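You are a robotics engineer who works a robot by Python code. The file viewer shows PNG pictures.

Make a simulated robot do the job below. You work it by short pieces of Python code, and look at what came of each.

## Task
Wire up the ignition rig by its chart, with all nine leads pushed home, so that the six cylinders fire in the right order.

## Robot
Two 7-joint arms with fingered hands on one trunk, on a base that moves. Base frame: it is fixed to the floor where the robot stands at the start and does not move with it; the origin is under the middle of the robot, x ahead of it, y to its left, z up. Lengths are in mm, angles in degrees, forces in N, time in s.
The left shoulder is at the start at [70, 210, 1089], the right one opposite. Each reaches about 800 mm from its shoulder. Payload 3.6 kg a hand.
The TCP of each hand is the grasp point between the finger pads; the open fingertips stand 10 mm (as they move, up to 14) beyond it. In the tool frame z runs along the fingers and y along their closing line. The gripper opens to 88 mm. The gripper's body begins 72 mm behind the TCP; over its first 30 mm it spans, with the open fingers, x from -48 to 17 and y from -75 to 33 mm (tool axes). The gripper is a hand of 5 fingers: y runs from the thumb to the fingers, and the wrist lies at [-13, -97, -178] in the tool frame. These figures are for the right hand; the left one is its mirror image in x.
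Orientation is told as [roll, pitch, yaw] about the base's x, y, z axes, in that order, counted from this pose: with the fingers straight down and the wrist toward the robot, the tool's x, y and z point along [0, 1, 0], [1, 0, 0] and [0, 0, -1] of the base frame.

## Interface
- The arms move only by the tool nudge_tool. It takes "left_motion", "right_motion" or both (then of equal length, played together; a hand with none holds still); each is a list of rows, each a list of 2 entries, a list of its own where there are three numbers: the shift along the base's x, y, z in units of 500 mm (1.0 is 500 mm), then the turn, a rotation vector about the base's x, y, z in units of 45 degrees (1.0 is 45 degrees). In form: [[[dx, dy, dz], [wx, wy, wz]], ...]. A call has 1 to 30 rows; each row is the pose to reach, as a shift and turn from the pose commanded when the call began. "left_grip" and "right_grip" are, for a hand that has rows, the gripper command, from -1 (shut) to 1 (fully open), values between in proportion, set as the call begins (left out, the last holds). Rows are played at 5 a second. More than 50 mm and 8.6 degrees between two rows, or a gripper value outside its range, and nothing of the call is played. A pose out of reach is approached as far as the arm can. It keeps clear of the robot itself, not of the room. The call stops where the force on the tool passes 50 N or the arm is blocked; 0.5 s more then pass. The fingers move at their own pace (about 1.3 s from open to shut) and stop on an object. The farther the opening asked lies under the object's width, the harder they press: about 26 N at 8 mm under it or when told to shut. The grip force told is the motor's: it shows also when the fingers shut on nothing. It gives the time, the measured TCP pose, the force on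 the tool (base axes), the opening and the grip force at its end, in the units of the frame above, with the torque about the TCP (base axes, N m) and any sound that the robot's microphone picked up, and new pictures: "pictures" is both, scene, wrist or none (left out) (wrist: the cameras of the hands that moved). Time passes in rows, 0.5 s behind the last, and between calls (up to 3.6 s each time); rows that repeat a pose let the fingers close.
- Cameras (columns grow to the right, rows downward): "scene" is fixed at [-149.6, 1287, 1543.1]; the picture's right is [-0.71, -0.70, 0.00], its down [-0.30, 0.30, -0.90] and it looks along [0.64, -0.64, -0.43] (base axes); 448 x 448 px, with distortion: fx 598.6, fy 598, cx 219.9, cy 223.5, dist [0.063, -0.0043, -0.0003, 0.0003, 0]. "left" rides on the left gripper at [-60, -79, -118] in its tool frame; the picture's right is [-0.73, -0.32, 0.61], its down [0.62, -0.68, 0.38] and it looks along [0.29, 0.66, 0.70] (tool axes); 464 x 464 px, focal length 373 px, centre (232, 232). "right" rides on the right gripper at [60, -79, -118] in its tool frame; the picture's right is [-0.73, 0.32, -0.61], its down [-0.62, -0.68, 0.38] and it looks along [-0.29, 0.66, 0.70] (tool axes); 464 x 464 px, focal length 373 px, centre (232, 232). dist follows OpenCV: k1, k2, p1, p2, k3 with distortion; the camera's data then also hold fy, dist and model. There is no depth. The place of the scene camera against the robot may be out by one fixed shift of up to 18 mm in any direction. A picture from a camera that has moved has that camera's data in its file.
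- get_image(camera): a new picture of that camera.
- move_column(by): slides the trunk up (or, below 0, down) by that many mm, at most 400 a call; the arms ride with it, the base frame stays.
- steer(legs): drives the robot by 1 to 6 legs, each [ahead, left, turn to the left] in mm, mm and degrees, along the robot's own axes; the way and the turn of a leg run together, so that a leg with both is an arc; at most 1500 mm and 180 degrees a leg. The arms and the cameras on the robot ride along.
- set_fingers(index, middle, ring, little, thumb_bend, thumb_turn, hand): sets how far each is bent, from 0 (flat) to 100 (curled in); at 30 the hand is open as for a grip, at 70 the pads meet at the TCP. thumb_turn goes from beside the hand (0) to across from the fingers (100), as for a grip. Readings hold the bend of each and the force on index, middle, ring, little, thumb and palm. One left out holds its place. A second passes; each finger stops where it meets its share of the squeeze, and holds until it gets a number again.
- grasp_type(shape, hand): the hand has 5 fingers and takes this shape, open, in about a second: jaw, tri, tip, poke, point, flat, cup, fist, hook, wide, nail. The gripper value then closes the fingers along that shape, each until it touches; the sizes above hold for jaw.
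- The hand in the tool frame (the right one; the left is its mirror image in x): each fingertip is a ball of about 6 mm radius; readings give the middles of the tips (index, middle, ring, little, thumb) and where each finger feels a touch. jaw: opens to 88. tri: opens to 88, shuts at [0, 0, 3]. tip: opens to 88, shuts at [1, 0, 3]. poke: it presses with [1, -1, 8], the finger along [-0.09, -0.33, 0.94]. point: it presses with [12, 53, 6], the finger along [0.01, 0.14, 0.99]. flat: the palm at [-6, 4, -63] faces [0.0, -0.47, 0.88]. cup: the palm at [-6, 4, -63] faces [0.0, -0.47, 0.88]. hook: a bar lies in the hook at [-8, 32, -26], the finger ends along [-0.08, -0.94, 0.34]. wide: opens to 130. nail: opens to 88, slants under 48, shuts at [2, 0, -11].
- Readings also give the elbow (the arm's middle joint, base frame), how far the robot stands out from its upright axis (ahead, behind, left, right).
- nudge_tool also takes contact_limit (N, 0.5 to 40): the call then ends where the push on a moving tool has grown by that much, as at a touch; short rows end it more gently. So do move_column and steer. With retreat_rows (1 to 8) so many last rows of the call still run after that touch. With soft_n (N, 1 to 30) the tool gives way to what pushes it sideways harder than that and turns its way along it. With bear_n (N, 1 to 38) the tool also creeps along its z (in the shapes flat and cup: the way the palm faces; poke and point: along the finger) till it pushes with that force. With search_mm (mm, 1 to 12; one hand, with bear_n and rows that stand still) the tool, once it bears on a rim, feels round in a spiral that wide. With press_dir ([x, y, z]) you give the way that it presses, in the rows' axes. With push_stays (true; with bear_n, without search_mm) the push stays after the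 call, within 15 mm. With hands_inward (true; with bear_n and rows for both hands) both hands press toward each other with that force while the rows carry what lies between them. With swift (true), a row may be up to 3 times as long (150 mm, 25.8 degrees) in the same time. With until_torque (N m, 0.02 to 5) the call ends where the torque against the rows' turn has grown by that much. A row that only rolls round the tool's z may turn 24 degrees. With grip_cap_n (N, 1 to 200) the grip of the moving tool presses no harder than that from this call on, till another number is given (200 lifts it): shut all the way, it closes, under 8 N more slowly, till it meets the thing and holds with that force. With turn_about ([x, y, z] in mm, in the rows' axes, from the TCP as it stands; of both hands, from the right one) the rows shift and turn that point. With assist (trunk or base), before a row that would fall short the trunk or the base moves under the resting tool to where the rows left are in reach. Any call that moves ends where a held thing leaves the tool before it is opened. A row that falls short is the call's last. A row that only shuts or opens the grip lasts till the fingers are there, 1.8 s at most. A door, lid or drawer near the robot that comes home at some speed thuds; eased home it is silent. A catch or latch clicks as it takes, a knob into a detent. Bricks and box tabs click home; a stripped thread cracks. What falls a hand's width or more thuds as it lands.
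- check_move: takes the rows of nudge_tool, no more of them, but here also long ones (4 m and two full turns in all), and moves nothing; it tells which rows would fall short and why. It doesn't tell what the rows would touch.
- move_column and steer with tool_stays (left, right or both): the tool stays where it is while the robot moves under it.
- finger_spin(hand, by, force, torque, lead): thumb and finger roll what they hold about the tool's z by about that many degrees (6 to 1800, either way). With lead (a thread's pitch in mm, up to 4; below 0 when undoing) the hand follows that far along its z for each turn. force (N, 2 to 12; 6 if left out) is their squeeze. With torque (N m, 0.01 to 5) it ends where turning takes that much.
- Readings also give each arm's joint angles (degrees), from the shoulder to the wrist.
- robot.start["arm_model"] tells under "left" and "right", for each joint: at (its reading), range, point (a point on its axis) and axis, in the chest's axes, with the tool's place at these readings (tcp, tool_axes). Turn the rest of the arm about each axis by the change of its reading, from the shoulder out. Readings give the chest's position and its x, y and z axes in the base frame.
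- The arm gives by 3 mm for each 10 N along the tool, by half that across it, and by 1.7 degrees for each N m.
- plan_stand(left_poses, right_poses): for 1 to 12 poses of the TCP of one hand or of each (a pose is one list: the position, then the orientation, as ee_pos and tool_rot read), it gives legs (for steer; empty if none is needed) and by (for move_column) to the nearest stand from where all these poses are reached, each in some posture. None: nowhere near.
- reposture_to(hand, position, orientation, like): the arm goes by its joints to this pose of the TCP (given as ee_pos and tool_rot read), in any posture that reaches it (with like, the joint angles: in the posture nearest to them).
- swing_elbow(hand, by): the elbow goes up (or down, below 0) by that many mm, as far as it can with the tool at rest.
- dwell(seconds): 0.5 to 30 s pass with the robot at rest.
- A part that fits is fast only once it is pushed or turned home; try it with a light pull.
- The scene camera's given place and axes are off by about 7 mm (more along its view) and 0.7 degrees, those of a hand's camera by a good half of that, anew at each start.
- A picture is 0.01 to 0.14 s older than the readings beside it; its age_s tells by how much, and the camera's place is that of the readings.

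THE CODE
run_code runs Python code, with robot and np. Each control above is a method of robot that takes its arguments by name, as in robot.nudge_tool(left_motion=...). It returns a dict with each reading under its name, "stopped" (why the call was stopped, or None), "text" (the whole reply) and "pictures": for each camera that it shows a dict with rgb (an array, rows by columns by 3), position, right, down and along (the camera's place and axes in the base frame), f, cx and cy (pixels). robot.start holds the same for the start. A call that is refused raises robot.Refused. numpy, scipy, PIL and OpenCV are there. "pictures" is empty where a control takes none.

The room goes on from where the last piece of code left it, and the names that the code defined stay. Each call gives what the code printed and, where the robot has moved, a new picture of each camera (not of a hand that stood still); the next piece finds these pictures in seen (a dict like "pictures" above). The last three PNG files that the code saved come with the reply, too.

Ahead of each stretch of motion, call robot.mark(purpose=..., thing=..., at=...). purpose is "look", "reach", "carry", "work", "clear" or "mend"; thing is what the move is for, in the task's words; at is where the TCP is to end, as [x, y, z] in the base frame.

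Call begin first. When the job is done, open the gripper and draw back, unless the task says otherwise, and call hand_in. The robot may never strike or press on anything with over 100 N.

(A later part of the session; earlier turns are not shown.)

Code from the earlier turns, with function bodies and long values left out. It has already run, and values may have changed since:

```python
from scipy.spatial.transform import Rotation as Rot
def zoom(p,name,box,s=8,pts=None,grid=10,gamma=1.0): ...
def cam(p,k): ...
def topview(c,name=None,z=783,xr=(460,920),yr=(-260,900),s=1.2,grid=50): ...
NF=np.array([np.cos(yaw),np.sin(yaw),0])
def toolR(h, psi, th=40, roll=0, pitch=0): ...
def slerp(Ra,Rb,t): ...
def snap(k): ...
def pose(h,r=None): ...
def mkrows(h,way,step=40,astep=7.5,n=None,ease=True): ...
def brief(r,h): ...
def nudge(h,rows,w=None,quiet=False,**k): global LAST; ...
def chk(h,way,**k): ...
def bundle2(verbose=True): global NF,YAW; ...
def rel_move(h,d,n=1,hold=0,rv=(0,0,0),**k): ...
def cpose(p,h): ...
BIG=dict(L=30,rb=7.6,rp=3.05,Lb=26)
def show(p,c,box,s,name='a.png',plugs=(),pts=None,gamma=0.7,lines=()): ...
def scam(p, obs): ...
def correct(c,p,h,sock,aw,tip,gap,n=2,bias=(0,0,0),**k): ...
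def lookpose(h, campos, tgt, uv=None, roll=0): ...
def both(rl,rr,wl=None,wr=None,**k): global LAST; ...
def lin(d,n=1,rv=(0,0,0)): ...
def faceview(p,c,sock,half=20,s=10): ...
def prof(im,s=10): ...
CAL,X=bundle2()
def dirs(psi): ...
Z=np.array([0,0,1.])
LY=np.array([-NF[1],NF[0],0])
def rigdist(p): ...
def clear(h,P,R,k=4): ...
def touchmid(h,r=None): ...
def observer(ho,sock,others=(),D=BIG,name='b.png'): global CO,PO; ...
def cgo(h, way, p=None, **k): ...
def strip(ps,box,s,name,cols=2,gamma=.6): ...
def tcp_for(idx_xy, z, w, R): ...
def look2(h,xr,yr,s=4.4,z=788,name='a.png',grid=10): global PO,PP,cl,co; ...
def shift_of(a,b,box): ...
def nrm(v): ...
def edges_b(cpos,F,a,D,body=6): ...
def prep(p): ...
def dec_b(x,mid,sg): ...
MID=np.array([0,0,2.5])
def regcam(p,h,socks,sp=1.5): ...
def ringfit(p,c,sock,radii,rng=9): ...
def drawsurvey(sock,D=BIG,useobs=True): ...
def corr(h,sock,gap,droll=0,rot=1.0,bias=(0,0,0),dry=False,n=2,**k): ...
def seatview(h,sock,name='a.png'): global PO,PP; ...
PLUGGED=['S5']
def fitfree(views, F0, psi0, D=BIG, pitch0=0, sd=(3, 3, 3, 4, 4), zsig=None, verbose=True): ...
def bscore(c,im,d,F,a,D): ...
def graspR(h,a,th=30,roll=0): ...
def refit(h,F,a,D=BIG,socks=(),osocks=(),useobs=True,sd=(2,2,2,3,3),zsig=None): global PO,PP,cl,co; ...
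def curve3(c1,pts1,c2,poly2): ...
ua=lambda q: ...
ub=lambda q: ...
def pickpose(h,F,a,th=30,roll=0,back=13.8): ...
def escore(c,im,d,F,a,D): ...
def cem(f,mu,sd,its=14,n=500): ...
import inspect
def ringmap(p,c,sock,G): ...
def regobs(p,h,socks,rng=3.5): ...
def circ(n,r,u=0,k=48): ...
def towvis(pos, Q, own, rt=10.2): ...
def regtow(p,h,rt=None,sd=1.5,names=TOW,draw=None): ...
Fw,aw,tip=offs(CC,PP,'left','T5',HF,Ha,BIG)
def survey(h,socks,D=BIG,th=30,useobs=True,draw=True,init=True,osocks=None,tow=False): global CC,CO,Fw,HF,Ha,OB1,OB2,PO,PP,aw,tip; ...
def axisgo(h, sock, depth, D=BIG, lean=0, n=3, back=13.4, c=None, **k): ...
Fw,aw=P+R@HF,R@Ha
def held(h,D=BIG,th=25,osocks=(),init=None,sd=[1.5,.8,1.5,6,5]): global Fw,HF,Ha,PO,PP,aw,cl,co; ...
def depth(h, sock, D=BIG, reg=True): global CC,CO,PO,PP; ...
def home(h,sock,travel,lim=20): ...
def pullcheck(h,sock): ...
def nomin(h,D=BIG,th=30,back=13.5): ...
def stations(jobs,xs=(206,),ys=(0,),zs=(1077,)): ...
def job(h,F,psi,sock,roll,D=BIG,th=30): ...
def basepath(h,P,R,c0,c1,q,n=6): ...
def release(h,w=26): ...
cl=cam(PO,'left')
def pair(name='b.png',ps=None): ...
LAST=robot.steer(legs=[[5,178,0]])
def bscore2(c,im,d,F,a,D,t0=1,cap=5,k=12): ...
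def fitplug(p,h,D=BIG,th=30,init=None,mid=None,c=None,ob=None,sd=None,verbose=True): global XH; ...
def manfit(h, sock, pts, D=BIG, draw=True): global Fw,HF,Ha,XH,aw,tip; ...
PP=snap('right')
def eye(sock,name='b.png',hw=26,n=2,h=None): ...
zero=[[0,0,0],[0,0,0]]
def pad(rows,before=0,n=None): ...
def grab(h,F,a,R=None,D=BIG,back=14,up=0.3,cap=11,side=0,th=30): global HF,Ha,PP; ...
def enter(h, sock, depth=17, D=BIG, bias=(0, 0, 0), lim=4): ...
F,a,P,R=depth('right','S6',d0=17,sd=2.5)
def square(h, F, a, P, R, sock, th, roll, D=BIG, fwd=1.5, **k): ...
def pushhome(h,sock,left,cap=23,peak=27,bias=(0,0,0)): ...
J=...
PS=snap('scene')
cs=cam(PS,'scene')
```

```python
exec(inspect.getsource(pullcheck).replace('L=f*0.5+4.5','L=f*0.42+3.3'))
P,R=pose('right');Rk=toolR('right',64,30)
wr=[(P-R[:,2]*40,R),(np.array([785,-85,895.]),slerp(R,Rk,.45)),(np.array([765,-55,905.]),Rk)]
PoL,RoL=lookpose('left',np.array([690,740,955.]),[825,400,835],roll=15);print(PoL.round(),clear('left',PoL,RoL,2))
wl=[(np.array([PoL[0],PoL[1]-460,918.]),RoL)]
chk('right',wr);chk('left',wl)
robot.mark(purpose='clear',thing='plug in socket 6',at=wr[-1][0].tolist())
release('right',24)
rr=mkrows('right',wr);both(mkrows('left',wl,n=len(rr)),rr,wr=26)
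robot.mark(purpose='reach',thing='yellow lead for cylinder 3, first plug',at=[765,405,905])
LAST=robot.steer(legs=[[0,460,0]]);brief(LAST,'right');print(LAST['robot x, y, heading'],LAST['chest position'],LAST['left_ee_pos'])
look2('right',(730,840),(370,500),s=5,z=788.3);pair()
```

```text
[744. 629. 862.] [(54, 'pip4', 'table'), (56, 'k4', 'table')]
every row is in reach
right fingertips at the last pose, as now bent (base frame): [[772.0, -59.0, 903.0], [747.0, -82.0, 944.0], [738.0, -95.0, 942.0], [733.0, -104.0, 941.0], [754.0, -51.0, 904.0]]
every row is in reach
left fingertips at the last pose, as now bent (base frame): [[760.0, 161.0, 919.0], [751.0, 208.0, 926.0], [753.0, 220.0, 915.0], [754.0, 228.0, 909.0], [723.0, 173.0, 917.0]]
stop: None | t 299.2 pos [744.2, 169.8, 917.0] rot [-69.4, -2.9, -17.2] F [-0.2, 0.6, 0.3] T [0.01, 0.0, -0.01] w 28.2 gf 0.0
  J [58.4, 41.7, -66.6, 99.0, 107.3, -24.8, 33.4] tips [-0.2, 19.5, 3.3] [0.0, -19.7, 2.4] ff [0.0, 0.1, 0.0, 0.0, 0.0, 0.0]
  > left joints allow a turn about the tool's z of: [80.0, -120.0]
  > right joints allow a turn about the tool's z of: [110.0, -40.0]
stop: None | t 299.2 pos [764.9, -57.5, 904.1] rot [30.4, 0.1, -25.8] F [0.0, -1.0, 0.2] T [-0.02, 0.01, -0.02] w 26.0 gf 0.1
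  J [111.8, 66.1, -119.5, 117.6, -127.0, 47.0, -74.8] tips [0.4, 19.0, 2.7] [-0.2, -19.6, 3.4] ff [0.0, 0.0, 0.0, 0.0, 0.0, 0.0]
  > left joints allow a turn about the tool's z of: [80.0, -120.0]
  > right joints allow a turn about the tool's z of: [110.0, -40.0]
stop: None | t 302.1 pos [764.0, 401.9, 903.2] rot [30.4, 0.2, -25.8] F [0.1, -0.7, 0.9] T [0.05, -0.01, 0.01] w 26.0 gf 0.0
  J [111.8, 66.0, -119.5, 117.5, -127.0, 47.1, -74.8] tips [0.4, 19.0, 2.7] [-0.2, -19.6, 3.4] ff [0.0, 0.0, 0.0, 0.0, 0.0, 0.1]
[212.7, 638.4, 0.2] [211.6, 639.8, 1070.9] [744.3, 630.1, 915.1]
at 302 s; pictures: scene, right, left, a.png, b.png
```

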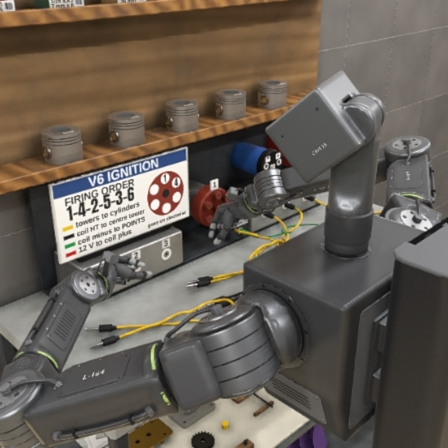

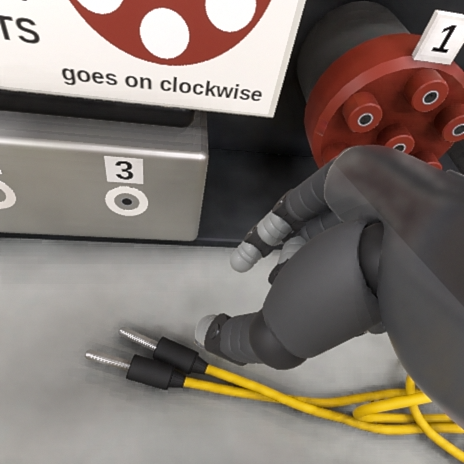

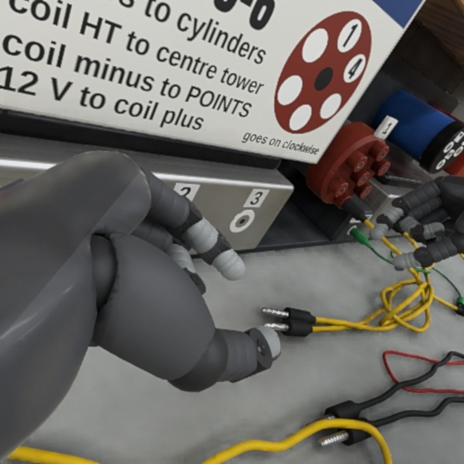

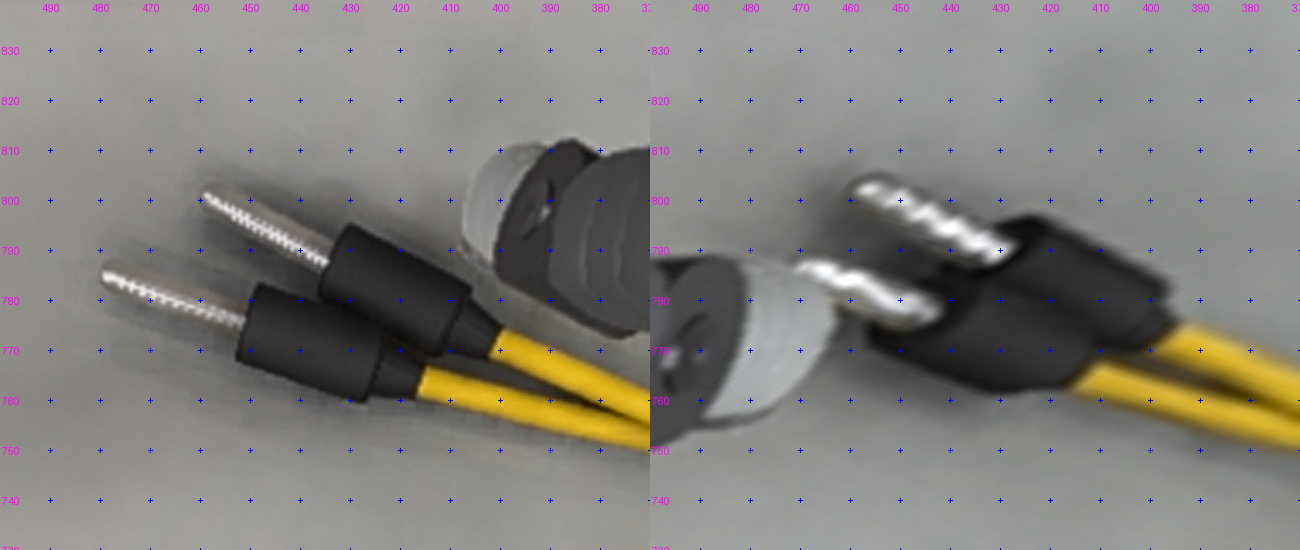

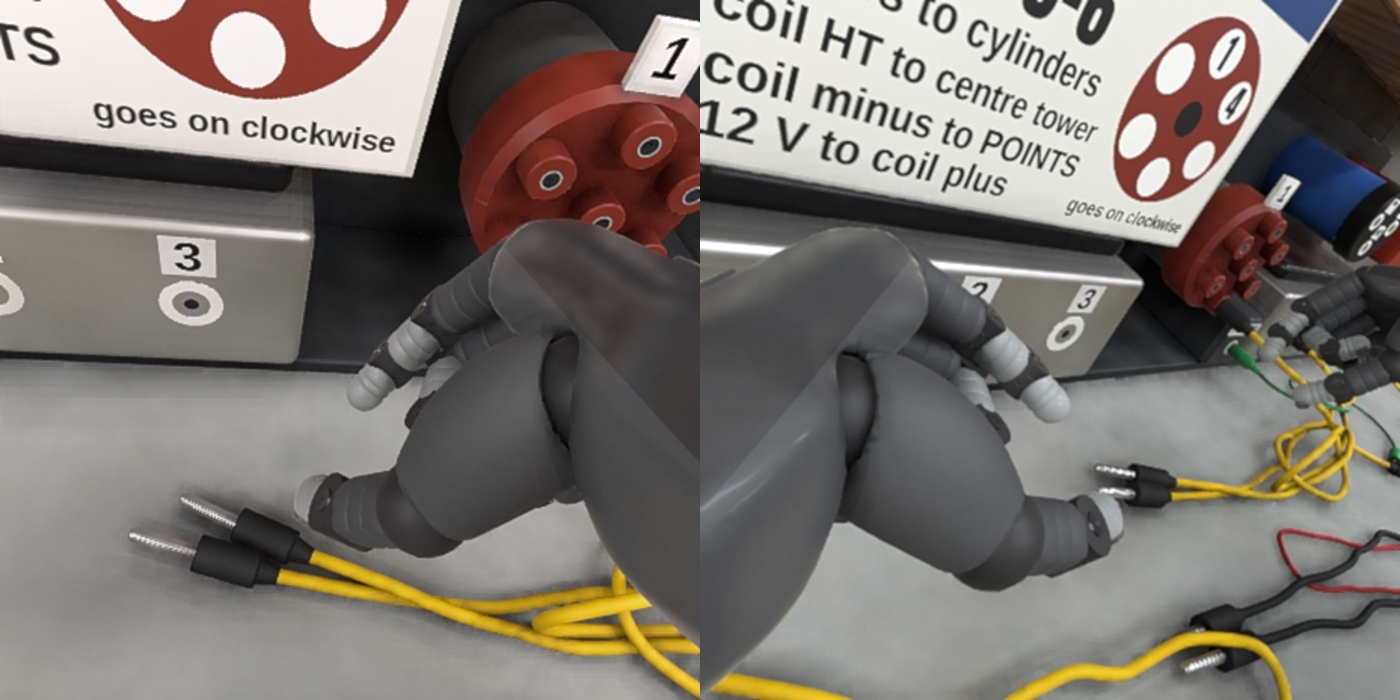

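```python
cr=cam(PP,'right');V=[(PP,cr)]
C1,aC1=fitfree(V,[787.5,433,788.2],64,BIG,0,sd=(1,1,.3,2,1),zsig=.3)
C2,aC2=fitfree(V,[775.5,451,788.2],72,BIG,0,sd=(1,1,.3,2,1),zsig=.3)
for k in(15,20,24,28):
    q=C1+aC1*k;t=(q-C2)@aC2;print(k,round(np.linalg.norm(q-(C2+aC2*t)),1),round(t,1))
Rk=toolR('right',67,30);Pk=C1+aC1*24-Rk@(MID+[0,-.6,0]);Pk[2]=790.5
robot.mark(purpose='reach',thing='yellow lead for cylinder 3: part its two plugs',at=Pk.round().tolist())
PoL,RoL=lookpose('left',np.array([690,740,955.]),[825,400,835],roll=15)
Pc,Rc=cpose(PP,'right');off=pose('right')[0]-Pc
rr=mkrows('right',[(Pk+off+[-8,-12,60],Rk),(Pk+off+[0,0,16],Rk)],step=28);both(mkrows('left',[(PoL,RoL)],n=len(rr)),rr,wr=11)
C1,aC1=refit('right',C1,aC1,useobs=False,zsig=.3);C2,aC2=fitfree([(PP,cl)],C2,72,BIG,0,sd=(1,1,.3,2,1),zsig=.3)
```

```text
plug at [788.1 433.1 788.1  61.1  -0.6] score 105.7
plug at [775.9 450.7 788.3  69.5   0.6] score 106.0
15 19.8 2.6
20 20.6 7.6
24 21.1 11.6
28 21.7 15.5
stop: None | t 303.8 pos [743.5, 629.8, 862.9] rot [-69.6, -2.9, -17.1] F [0.0, 0.0, -0.3] T [0.03, 0.01, 0.01] w 28.2 gf 0.1
  J [49.8, 38.5, -63.1, 94.2, 110.5, -25.1, 21.8] tips [-0.2, 19.5, 3.3] [0.0, -19.7, 2.4] ff [0.0, 0.0, 0.1, 0.0, 0.0, 0.1]
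  > left joints allow a turn about the tool's z of: [70.0, -120.0]
  > right joints allow a turn about the tool's z of: [130.0, -140.0]
stop: None | t 303.8 pos [800.2, 453.8, 807.9] rot [29.9, 0.0, -23.0] F [0.1, -0.9, 0.2] T [-0.01, 0.02, -0.03] w 8.4 gf 0.0
  J [95.0, 52.2, -118.1, 105.8, -143.9, 40.3, -60.9] tips [1.1, 11.5, 4.2] [0.0, -12.5, 3.7] ff [0.0, 0.0, 0.0, 0.0, 0.0, 0.1]
  > left joints allow a turn about the tool's z of: [70.0, -120.0]
  > right joints allow a turn about the tool's z of: [130.0, -140.0]
plug at [782.5 433.6 788.1  68.8  -0.5] score 51.9
body centre in tool [-43.8  -7.9  -3.5] axis [ 0.86 -0.03  0.51]
plug at [776.2 452.6 788.3  68.8   0. ] score 90.7
at 304 s; pictures: scene, right, left, a.png
```

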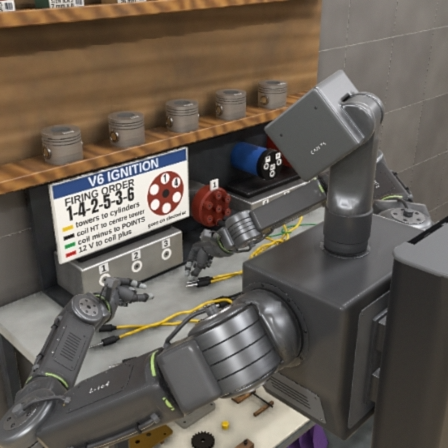

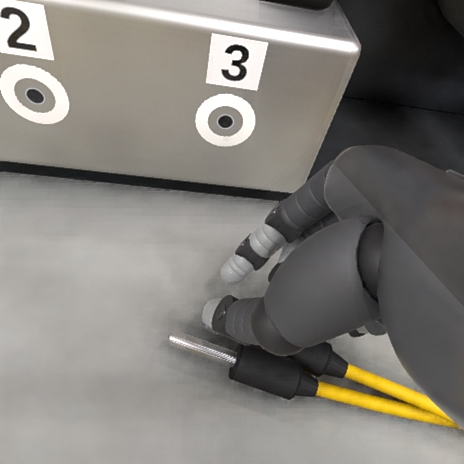

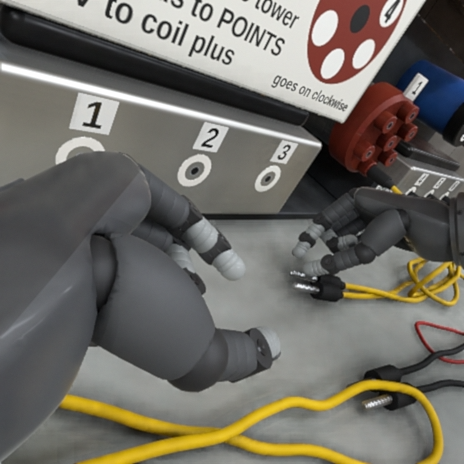

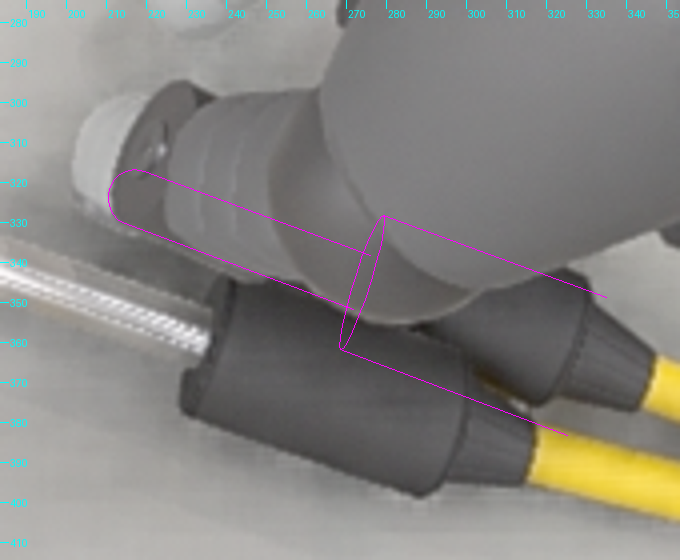

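```python
C1=np.array([788.4,435.0,788.2]);aC1=dirs(61)[0]
Rk=toolR('right',65,22);Pk=C1+aC1*25-Rk@(MID+[0,-.6,0])+Rk[:,1]*1.3;Pk[2]=789
cgo('right',[(Pk+[0,0,10],Rk),(Pk,Rk)],p=PP,step=6,astep=4,contact_limit=2.5)
if LAST['right_ee_pos'][2]<793.5:
    rel_move('right',np.array([0,0,.3])-Rk[:,1]*.6,n=1,hold=3,w=0,grip_cap_n=9)
PP=snap('right');PO=snap('left');zoom(PP,'a.png',(130,220,370,420),5,gamma=.6)
```

```text
stop: stopped in row 5 (right hand): the force on the tool changed by as much as was asked; the commanded pose now lies on the row's line, as far along as the tool got | t 305.7 pos [800.8, 456.3, 789.8] rot [21.9, 0.1, -25.0] F [0.7, -0.3, 0.3] T [0.0, 0.0, -0.01] w 9.3 gf 0.0
  J [95.5, 46.8, -119.7, 103.6, -140.3, 48.0, -63.0] tips [1.1, 11.5, 4.2] [0.0, -12.5, 3.7] ff [0.0, 0.1, 0.1, 0.0, 0.1, 0.0]
  > right joints allow a turn about the tool's z of: [110.0, -130.0]
  > stopped in row 5 (right hand): the force on the tool changed by as much as was asked; the commanded pose now lies on the row's line, as far along as the tool got
stop: stopped in row 4 (right hand): the held thing left the tool; the commanded pose is now the measured one | t 307.6 pos [800.8, 456.2, 789.8] rot [21.9, 0.1, -25.0] F [0.2, 0.1, 0.4] T [-0.01, -0.03, 0.0] w 0.0 gf 8.4
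  J [95.5, 46.8, -119.7, 103.6, -140.4, 48.0, -62.9] tips [1.5, 0.3, 2.0] [-2.1, -2.5, 1.1] ff [0.0, 0.0, 0.0, 0.0, 0.0, 0.1]
  > right joints allow a turn about the tool's z of: [110.0, -130.0]
  > stopped in row 4 (right hand): the held thing left the tool; the commanded pose is now the measured one
at 308 s; pictures: scene, right, a.png
```

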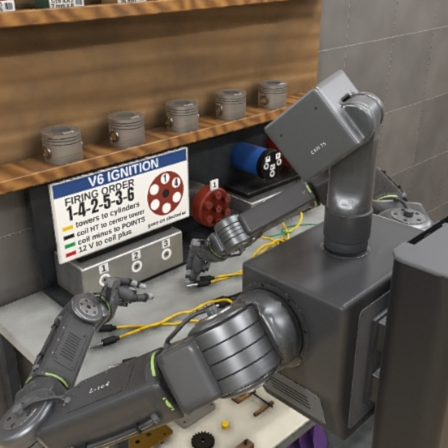

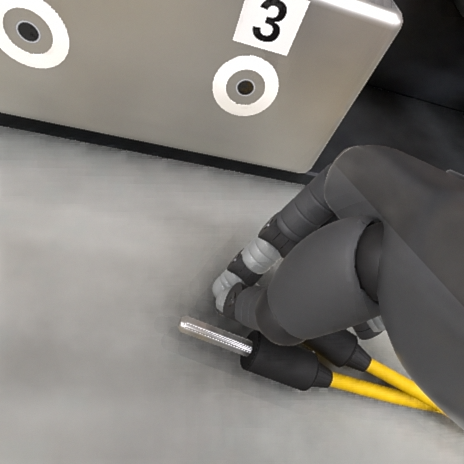

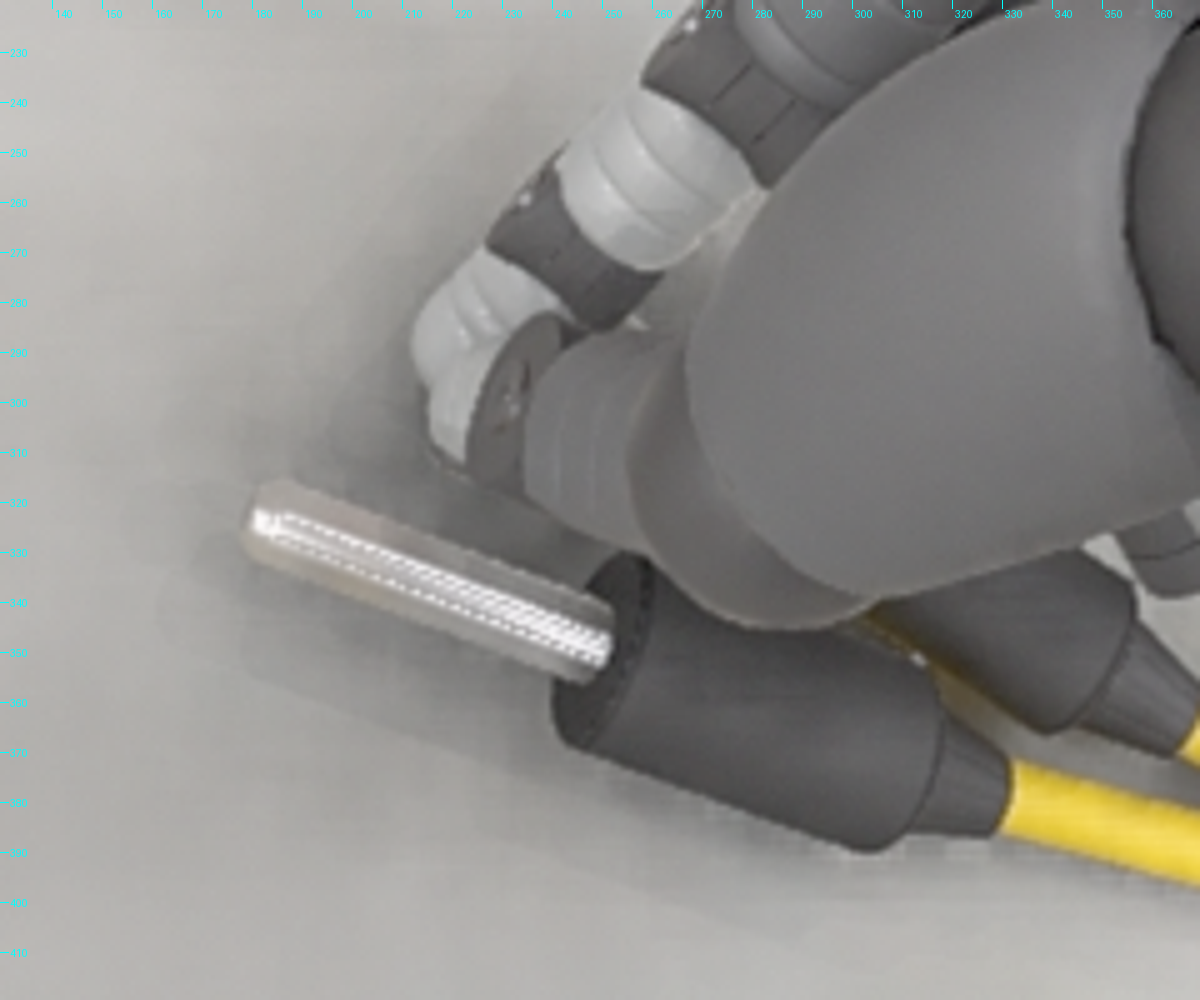

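```python
co=cam(PO,'left');cr=cam(PP,'right');q=co.proj(C1)
show(PO,co,(q[0]-45,q[1]-50,q[0]+50,q[1]+35),11,'a.png',plugs=[(C1,aC1,BIG)],gamma=.6)
show(PP,cr,(170,250,400,420),5,'b.png',plugs=[(C1,aC1,BIG),(C2,aC2,BIG)],gamma=.6)
```

```text
at 308 s; pictures: a.png, b.png
```

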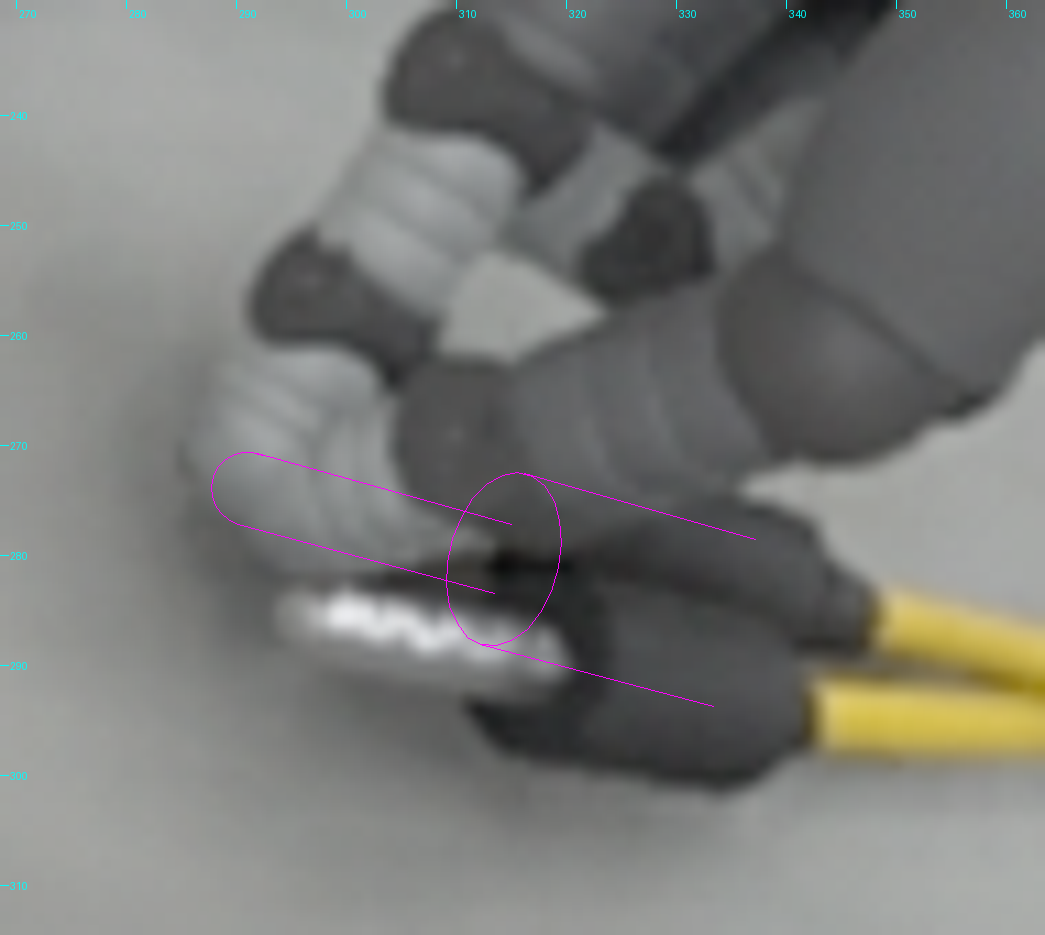

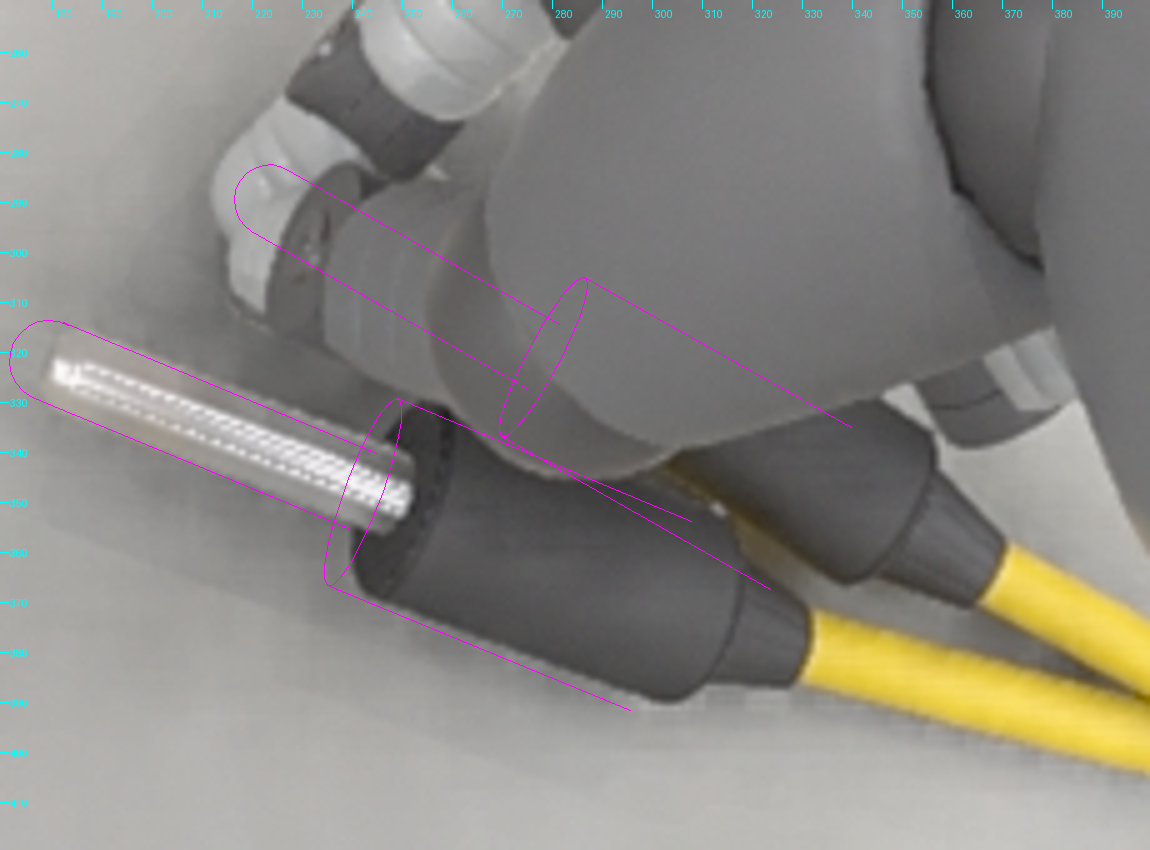

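```python
C2,aC2=fitfree([(PP,cr)],C2-aC2*3,70,BIG,0,sd=(1,1,.3,2,1),zsig=.3)
r1=cr.onz((347.5,347.5),788.2);r2=cr.onz((368,364.5),788.2);print(r1,r2,np.degrees(np.arctan2(*(r1-r2)[[1,0]])))
P,R=cpose(PP,'right');print(P)
aC1=dirs(57)[0];C1=r1+aC1*26
show(PP,cr,(170,250,400,420),5,'b.png',plugs=[(C1,aC1,BIG),(C2,aC2,BIG)],gamma=.6)
print(C1,C1+aC1*30,C2,C2+aC2*30)
```

```text
plug at [776.1 450.5 788.3  70.    0.4] score 90.9
[777.590762   403.96738732 788.2       ] [770.41257935 395.97013783 788.2       ] 48.08943977537932
[801.91034028 455.22794899 791.06389598]
[791.75137691 425.77282209 788.2       ] [808.09054796 450.93293913 788.2       ] [776.14576075 450.47733352 788.25804769] [786.42411382 478.66097716 788.45218454]
at 308 s; pictures: b.png
```

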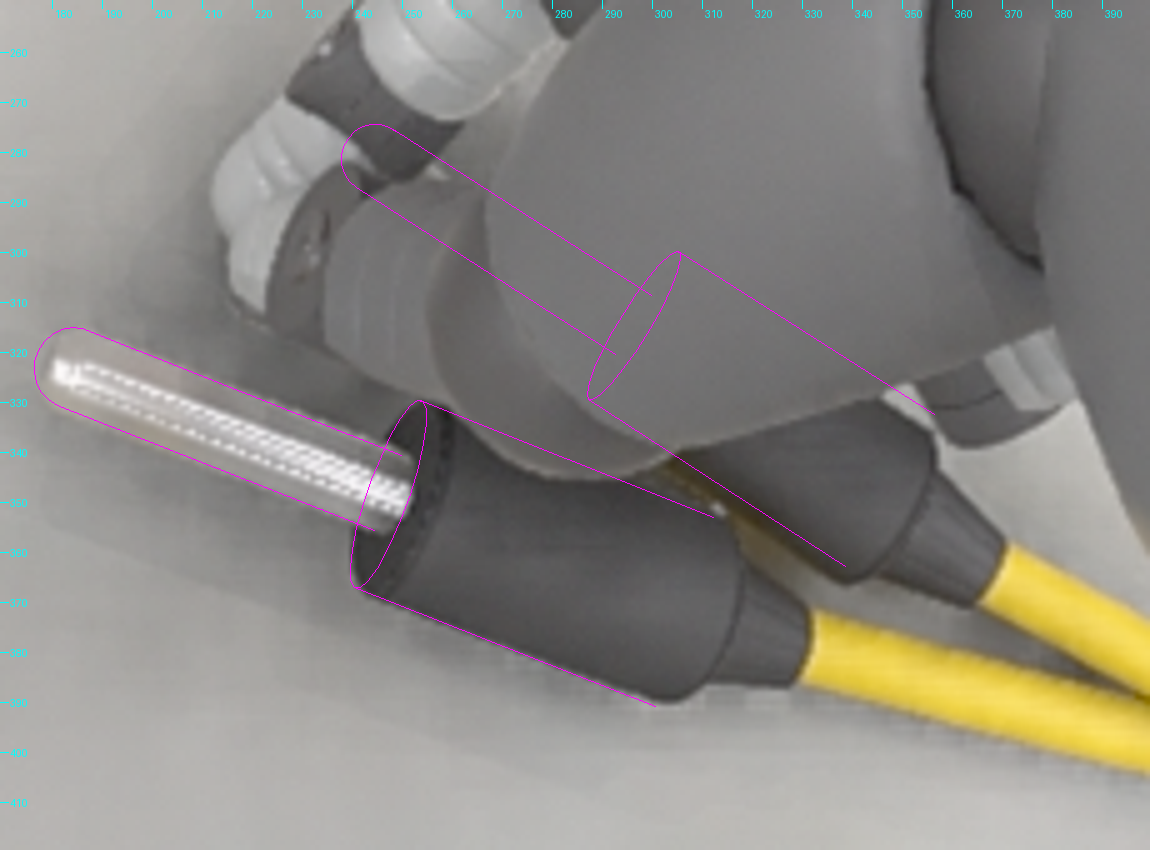

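```python
robot.mark(purpose='mend',thing='part the two plugs of the lead for cylinder 3 with the thumb',at=[812,445,791])
n2=np.array([.94,-.342,0]);Rk=toolR('right',62,25)
Th=C2+aC2*4+n2*16.5;Ps=Th-Rk@np.array([0,-18.5,2.5]);Ps[2]=791.5;print(Ps.round(1))
cgo('right',[(P+[0,0,12],R),(Ps+[0,0,17],Rk)],p=PP,w=24,step=8,hold=1)
PP=snap('right');PO=snap('left');cr=cam(PP,'right');co=cam(PO,'left')
C2,aC2=fitfree([(PP,cr)],C2,70,BIG,0,sd=(1,1,.3,2,1),zsig=.3)
C1,aC1=fitfree([(PP,cr),(PO,co)],C1,57,BIG,0,sd=(2,2,.3,4,1),zsig=.3)
q=co.proj(C1);show(PO,co,(q[0]-45,q[1]-50,q[0]+50,q[1]+35),9,'a.png',plugs=[(C1,aC1,BIG),(C2,aC2,BIG)],gamma=.6)
show(PP,cr,(150,250,400,440),4,'b.png',plugs=[(C1,aC1,BIG),(C2,aC2,BIG)],gamma=.6)
```

```text
[808.9 439.  791.5]
stop: None | t 309.0 pos [807.4, 438.6, 807.8] rot [25.2, 0.2, -27.9] F [-0.4, 1.0, 0.6] T [-0.01, 0.03, -0.01] w 25.6 gf 0.3
  J [96.3, 50.1, -118.3, 104.0, -139.9, 47.0, -62.1] tips [0.3, 17.5, 3.4] [0.4, -17.2, 1.5] ff [0.0, 0.1, 0.0, 0.0, 0.0, 0.0]
  > right joints allow a turn about the tool's z of: [110.0, -130.0]
plug at [774.  451.  788.3  71.8   0.2] score 88.0
plug at [787.  425.9 788.3  59.1   0. ] score 151.0
at 309 s; pictures: scene, right, a.png, b.png
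```

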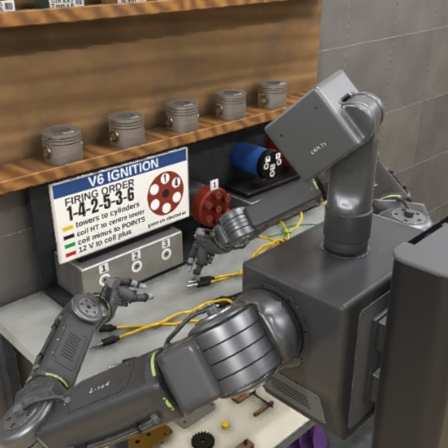

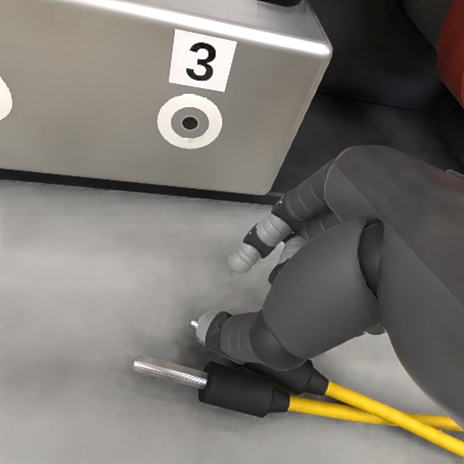

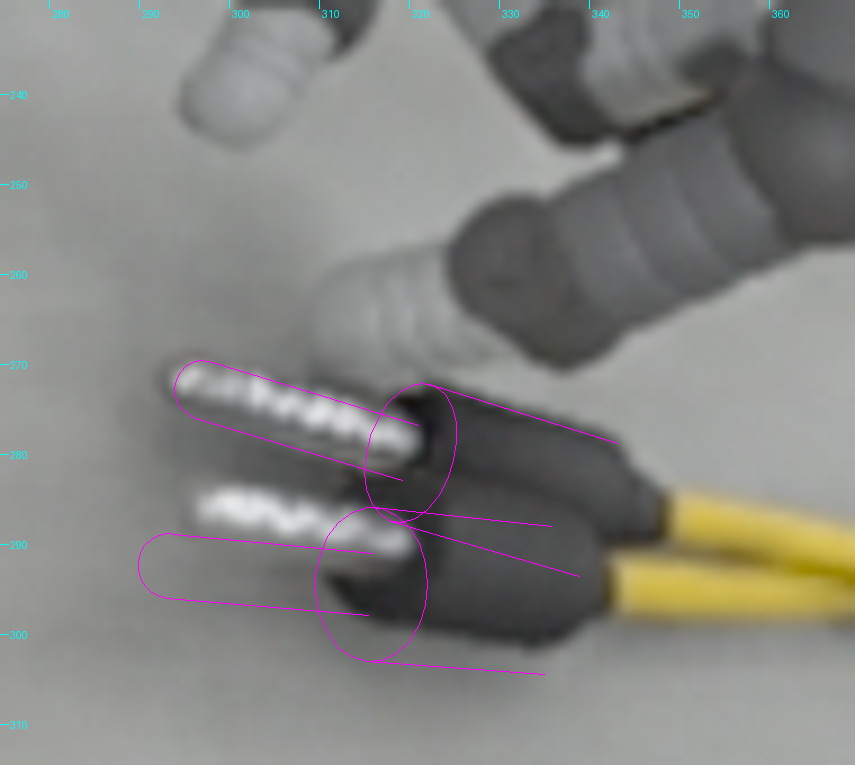

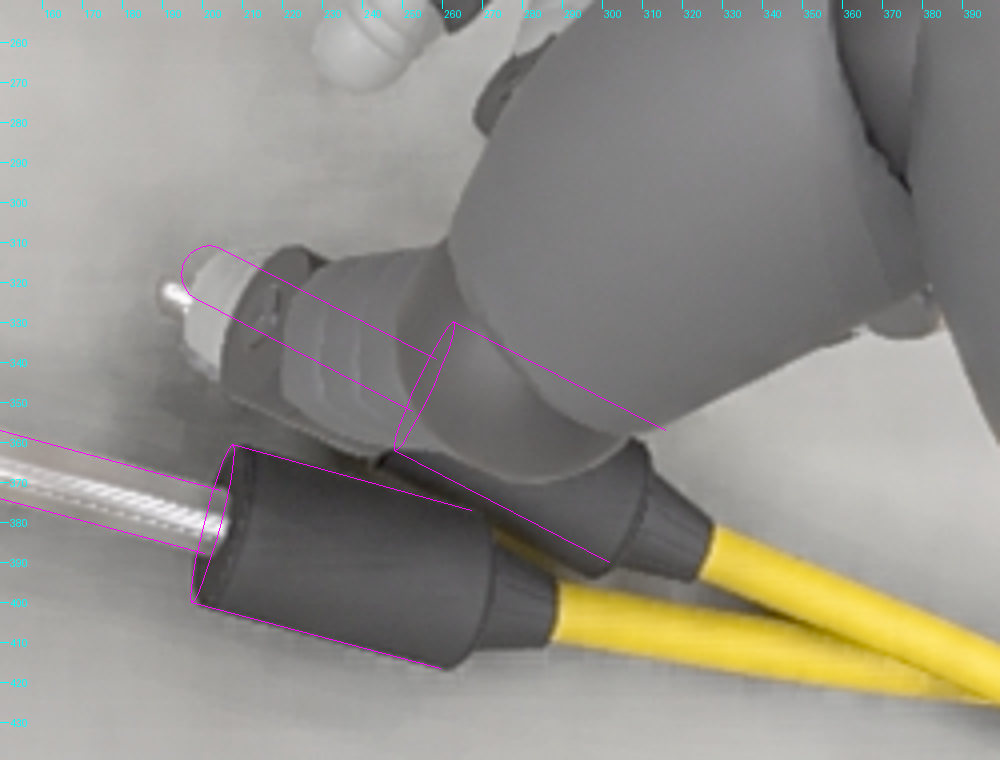

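```python
print(cr.onz((190,322),788.2))
n2=np.array([.95,-.312,0]);T=lambda t,l,z:np.append((C2+aC2*t+n2*l-Rk@np.array([0,-17.2,2]))[:2],z)
way=[(T(8,13.5,802),Rk),(T(8,13.5,792.3),Rk)]
print(clear('right',T(-8,36,792),Rk))
cgo('right',way,p=PP,step=7,contact_limit=3)
if LAST['right_ee_pos'][2]<795:
    d=lambda t,l,z:[((aC2*t+n2*l+Z*z)/500).tolist(),[0,0,0]]
    nudge('right',[d(-2,3,0),d(-7,8,0),d(-12,15,0),d(-15,22,0),d(-16,18,1),d(-22,10,10),d(-34,4,20)],contact_limit=4)
look2('right',(740,850),(380,490),s=6,z=788.3)
```

```text
[799.08628392 454.40706359 788.2       ]
[(21, 'pip3', 'table'), (22, 'pip1', 'bankL'), (22, 'pip2', 'table'), (23, 'pip4', 'table')]
stop: None | t 310.4 pos [804.8, 447.0, 793.8] rot [25.0, -0.4, -27.9] F [-0.4, -0.1, 0.5] T [0.0, -0.03, -0.02] w 25.6 gf 0.2
  J [93.9, 48.8, -117.8, 104.0, -143.3, 47.9, -59.3] tips [0.3, 17.5, 3.4] [0.4, -17.2, 1.5] ff [0.1, 0.0, 0.1, 0.0, 0.0, 0.0]
  > right joints allow a turn about the tool's z of: [120.0, -140.0]
stop: None | t 313.5 pos [797.0, 411.8, 813.4] rot [25.0, -0.4, -27.9] F [-0.2, 0.4, 0.4] T [0.0, -0.01, -0.03] w 25.6 gf 0.0
  J [97.2, 55.3, -118.4, 106.3, -139.8, 46.0, -65.5] tips [0.3, 17.5, 3.4] [-0.3, -18.5, 2.2] ff [0.1, 0.0, 0.0, 0.0, 0.1, 0.0]
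  > right joints allow a turn about the tool's z of: [120.0, -130.0]
at 313 s; pictures: scene, right, a.png
```

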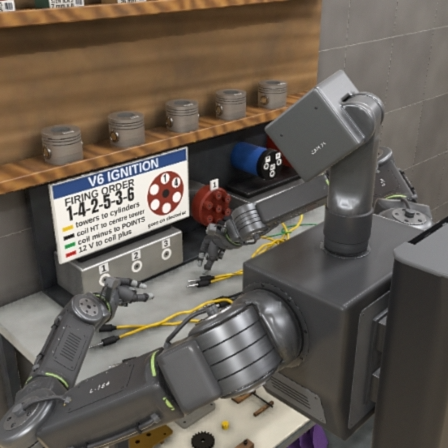

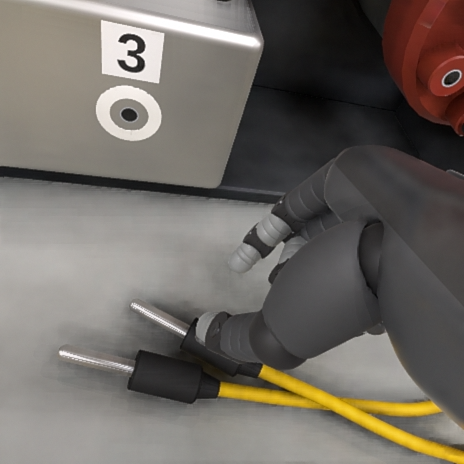

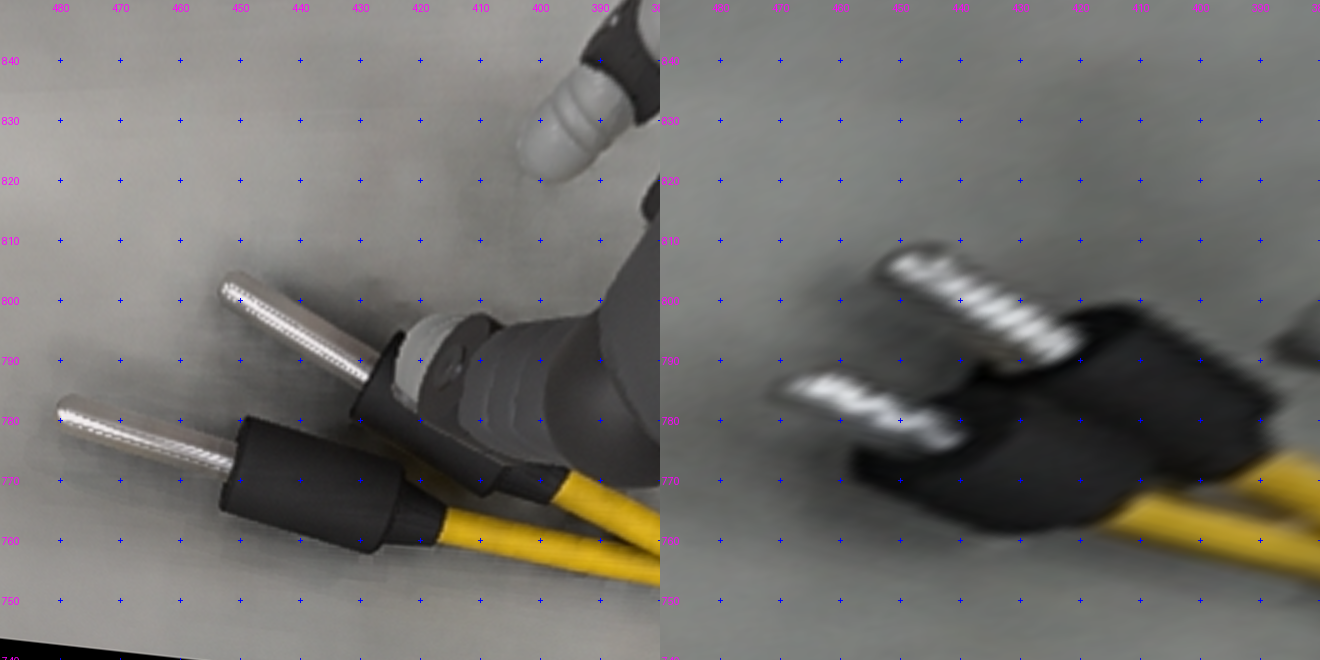

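```python
cr=cl
C2,aC2=fitfree([(PP,cr)],[773,451,788.2],73,BIG,0,sd=(1,1,.3,2,1),zsig=.3)
C1,aC1=fitfree([(PP,cr)],[787.7,427.3,788.2],59,BIG,0,sd=(1,1,.3,2,1),zsig=.3)
psi=np.degrees(np.arctan2(aC2[1],aC2[0]));n2=-dirs(psi)[1]
for t in(-6,-9,-12):
    q=C2+aC2*t;s=(q-C1)@aC1;print(t,round(np.linalg.norm(q-(C1+aC1*s)),1),round(s,1))
Rk=toolR('right',psi,25);T=lambda t,l,z:np.append((C2+aC2*t+n2*l-Rk@np.array([0.3,17.5,3.4]))[:2],z)
robot.mark(purpose='mend',thing='slide the near plug of the lead for cylinder 3 aside',at=T(-8,-18,792).round().tolist())
cgo('right',[(T(-9,18,812),Rk),(T(-8,14.3,803),Rk),(T(-8,14.3,791),Rk)],p=PP,step=9,contact_limit=3)
if LAST['right_ee_pos'][2]<794.5:
    d=lambda t,l,z:[((aC2*t+n2*l+Z*z)/500).tolist(),[0,0,0]]
    nudge('right',[d(0,-5,.5),d(0,-14,.5),d(-1,-24,.5),d(-2,-32,.5),d(-3,-28,3),d(-8,-18,14),d(-16,4,22),d(-22,18,22)],contact_limit=4)
look2('right',(715,825),(380,490),s=6,z=788.3)
```

```text
plug at [773.  451.5 788.4  72.8  -0.1] score 98.9
plug at [788.1 427.6 788.1  57.1  -0.5] score 74.3
-6 24.1 6.0
-9 23.3 3.2
-12 22.5 0.3
stop: None | t 316.5 pos [768.2, 444.3, 793.2] rot [25.0, 0.0, -17.5] F [0.4, -0.9, -0.6] T [-0.01, -0.02, 0.01] w 25.6 gf 0.1
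  J [95.1, 55.2, -120.2, 110.1, -144.2, 40.6, -67.6] tips [0.3, 17.5, 3.4] [-0.3, -18.5, 2.2] ff [0.0, 0.1, 0.0, 0.1, 0.1, 0.1]
  > right joints allow a turn about the tool's z of: [130.0, -120.0]
stop: None | t 320.7 pos [776.7, 418.0, 815.0] rot [25.2, 0.0, -17.6] F [-0.6, 0.0, -0.2] T [0.01, -0.04, 0.01] w 25.5 gf 0.1
  J [101.6, 58.1, -123.3, 108.8, -135.9, 37.4, -75.4] tips [0.3, 17.5, 3.4] [-0.5, -18.3, 2.2] ff [0.0, 0.0, 0.0, 0.0, 0.0, 0.1]
  > right joints allow a turn about the tool's z of: [120.0, -120.0]
at 321 s; pictures: scene, right, a.png
```

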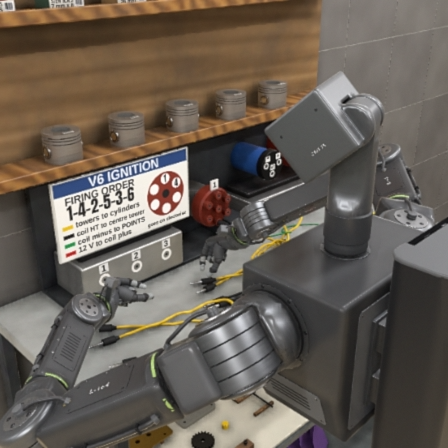

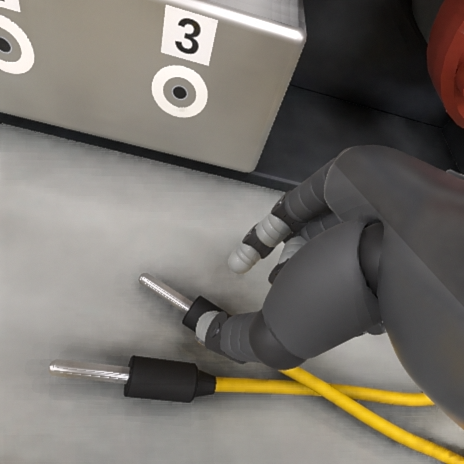

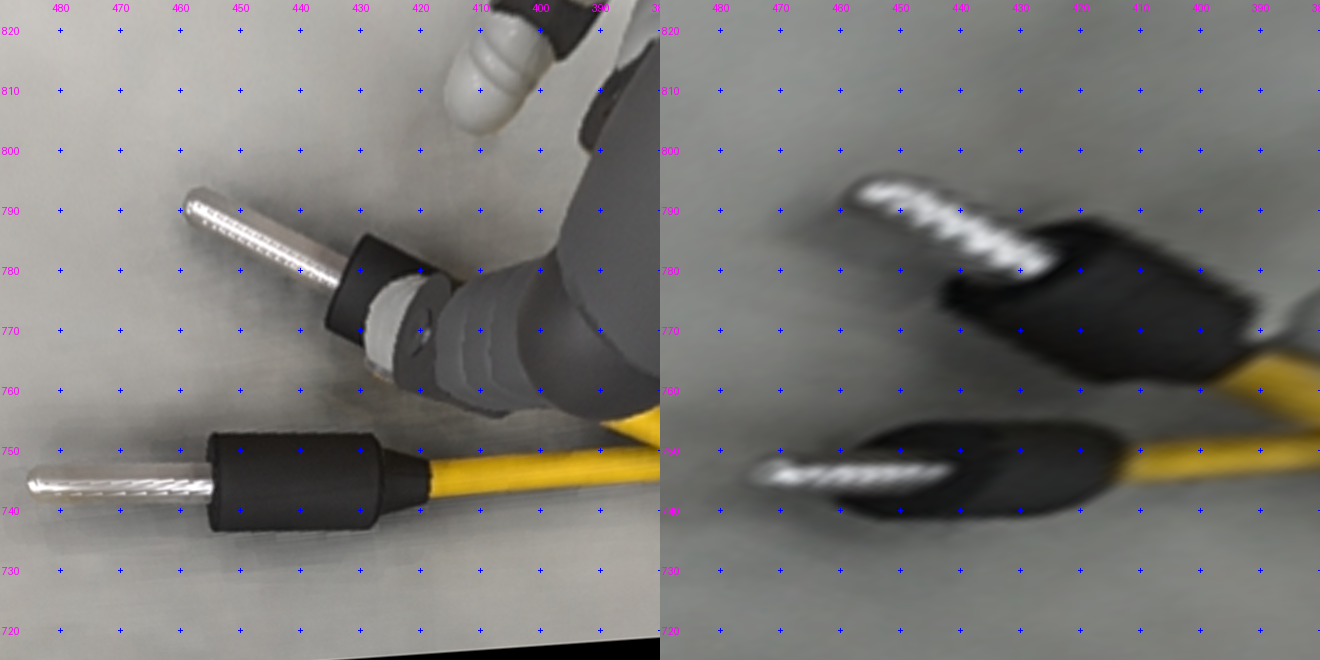

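```python
cr=cl
C1,aC1=fitfree([(PP,cr)],[778.3,432,788.2],62,BIG,0,sd=(1,1,.3,2,1),zsig=.3)
psi=np.degrees(np.arctan2(aC1[1],aC1[0]));n1=-dirs(psi)[1];Rk=toolR('right',psi+2,30)
T=lambda t,l,z:np.append((C1+aC1*t+n1*l-Rk@np.array([-.4,-18.3,2.2]))[:2],z)
robot.mark(purpose='reach',thing='yellow lead for cylinder 3, plug for its tower',at=T(-14,-11,791).round().tolist())
cgo('right',[(T(-1,-14.5,805),Rk),(T(-1,-14.8,797),Rk),(T(-1,-14.8,788.5),Rk)],p=PP,step=7,contact_limit=2.5)
if LAST['right_ee_pos'][2]<793.5:
    d=lambda t,l,z:[((aC1*t+n1*l+Z*z)/500).tolist(),[0,0,0]]
    nudge('right',[d(-2,2,1),d(-7,3,1),d(-12.5,3,1)],contact_limit=3)
    C1,aC1=refit('right',C1+n1*2,aC1,useobs=False,zsig=.3,sd=(2,2,.3,3,1))
```

```text
plug at [778.4 432.4 788.1  61.1  -0.4] score 108.7
stop: stopped in row 6 (right hand): the force on the tool changed by as much as was asked; the commanded pose now lies on the row's line, as far along as the tool got | t 322.9 pos [778.8, 431.2, 790.8] rot [29.6, 0.4, -26.6] F [0.9, 0.1, 0.3] T [0.0, 0.06, -0.02] w 25.5 gf 0.1
  J [92.5, 56.5, -117.7, 109.3, -148.4, 43.0, -57.3] tips [0.3, 17.5, 3.4] [-0.5, -18.3, 2.2] ff [0.1, 0.0, 0.1, 0.1, 0.0, 0.0]
  > right joints allow a turn about the tool's z of: [140.0, -140.0]
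  > stopped in row 6 (right hand): the force on the tool changed by as much as was asked; the commanded pose now lies on the row's line, as far along as the tool got
stop: None | t 324.0 pos [776.3, 417.6, 792.2] rot [29.6, 0.4, -26.6] F [0.8, -1.2, -0.1] T [0.0, 0.01, -0.01] w 25.5 gf 0.2
  J [93.0, 58.7, -118.1, 109.8, -147.9, 41.7, -59.1] tips [0.3, 17.5, 3.4] [-0.5, -18.3, 2.2] ff [0.1, 0.0, 0.0, 0.0, 0.0, 0.0]
  > right joints allow a turn about the tool's z of: [140.0, -140.0]
plug at [777.7 432.  788.1  61.8  -0.9] score 99.7
body centre in tool [-1.8 -6.5  3.3] axis [0.86 0.03 0.51]
at 324 s; pictures: scene, right, a.png
```

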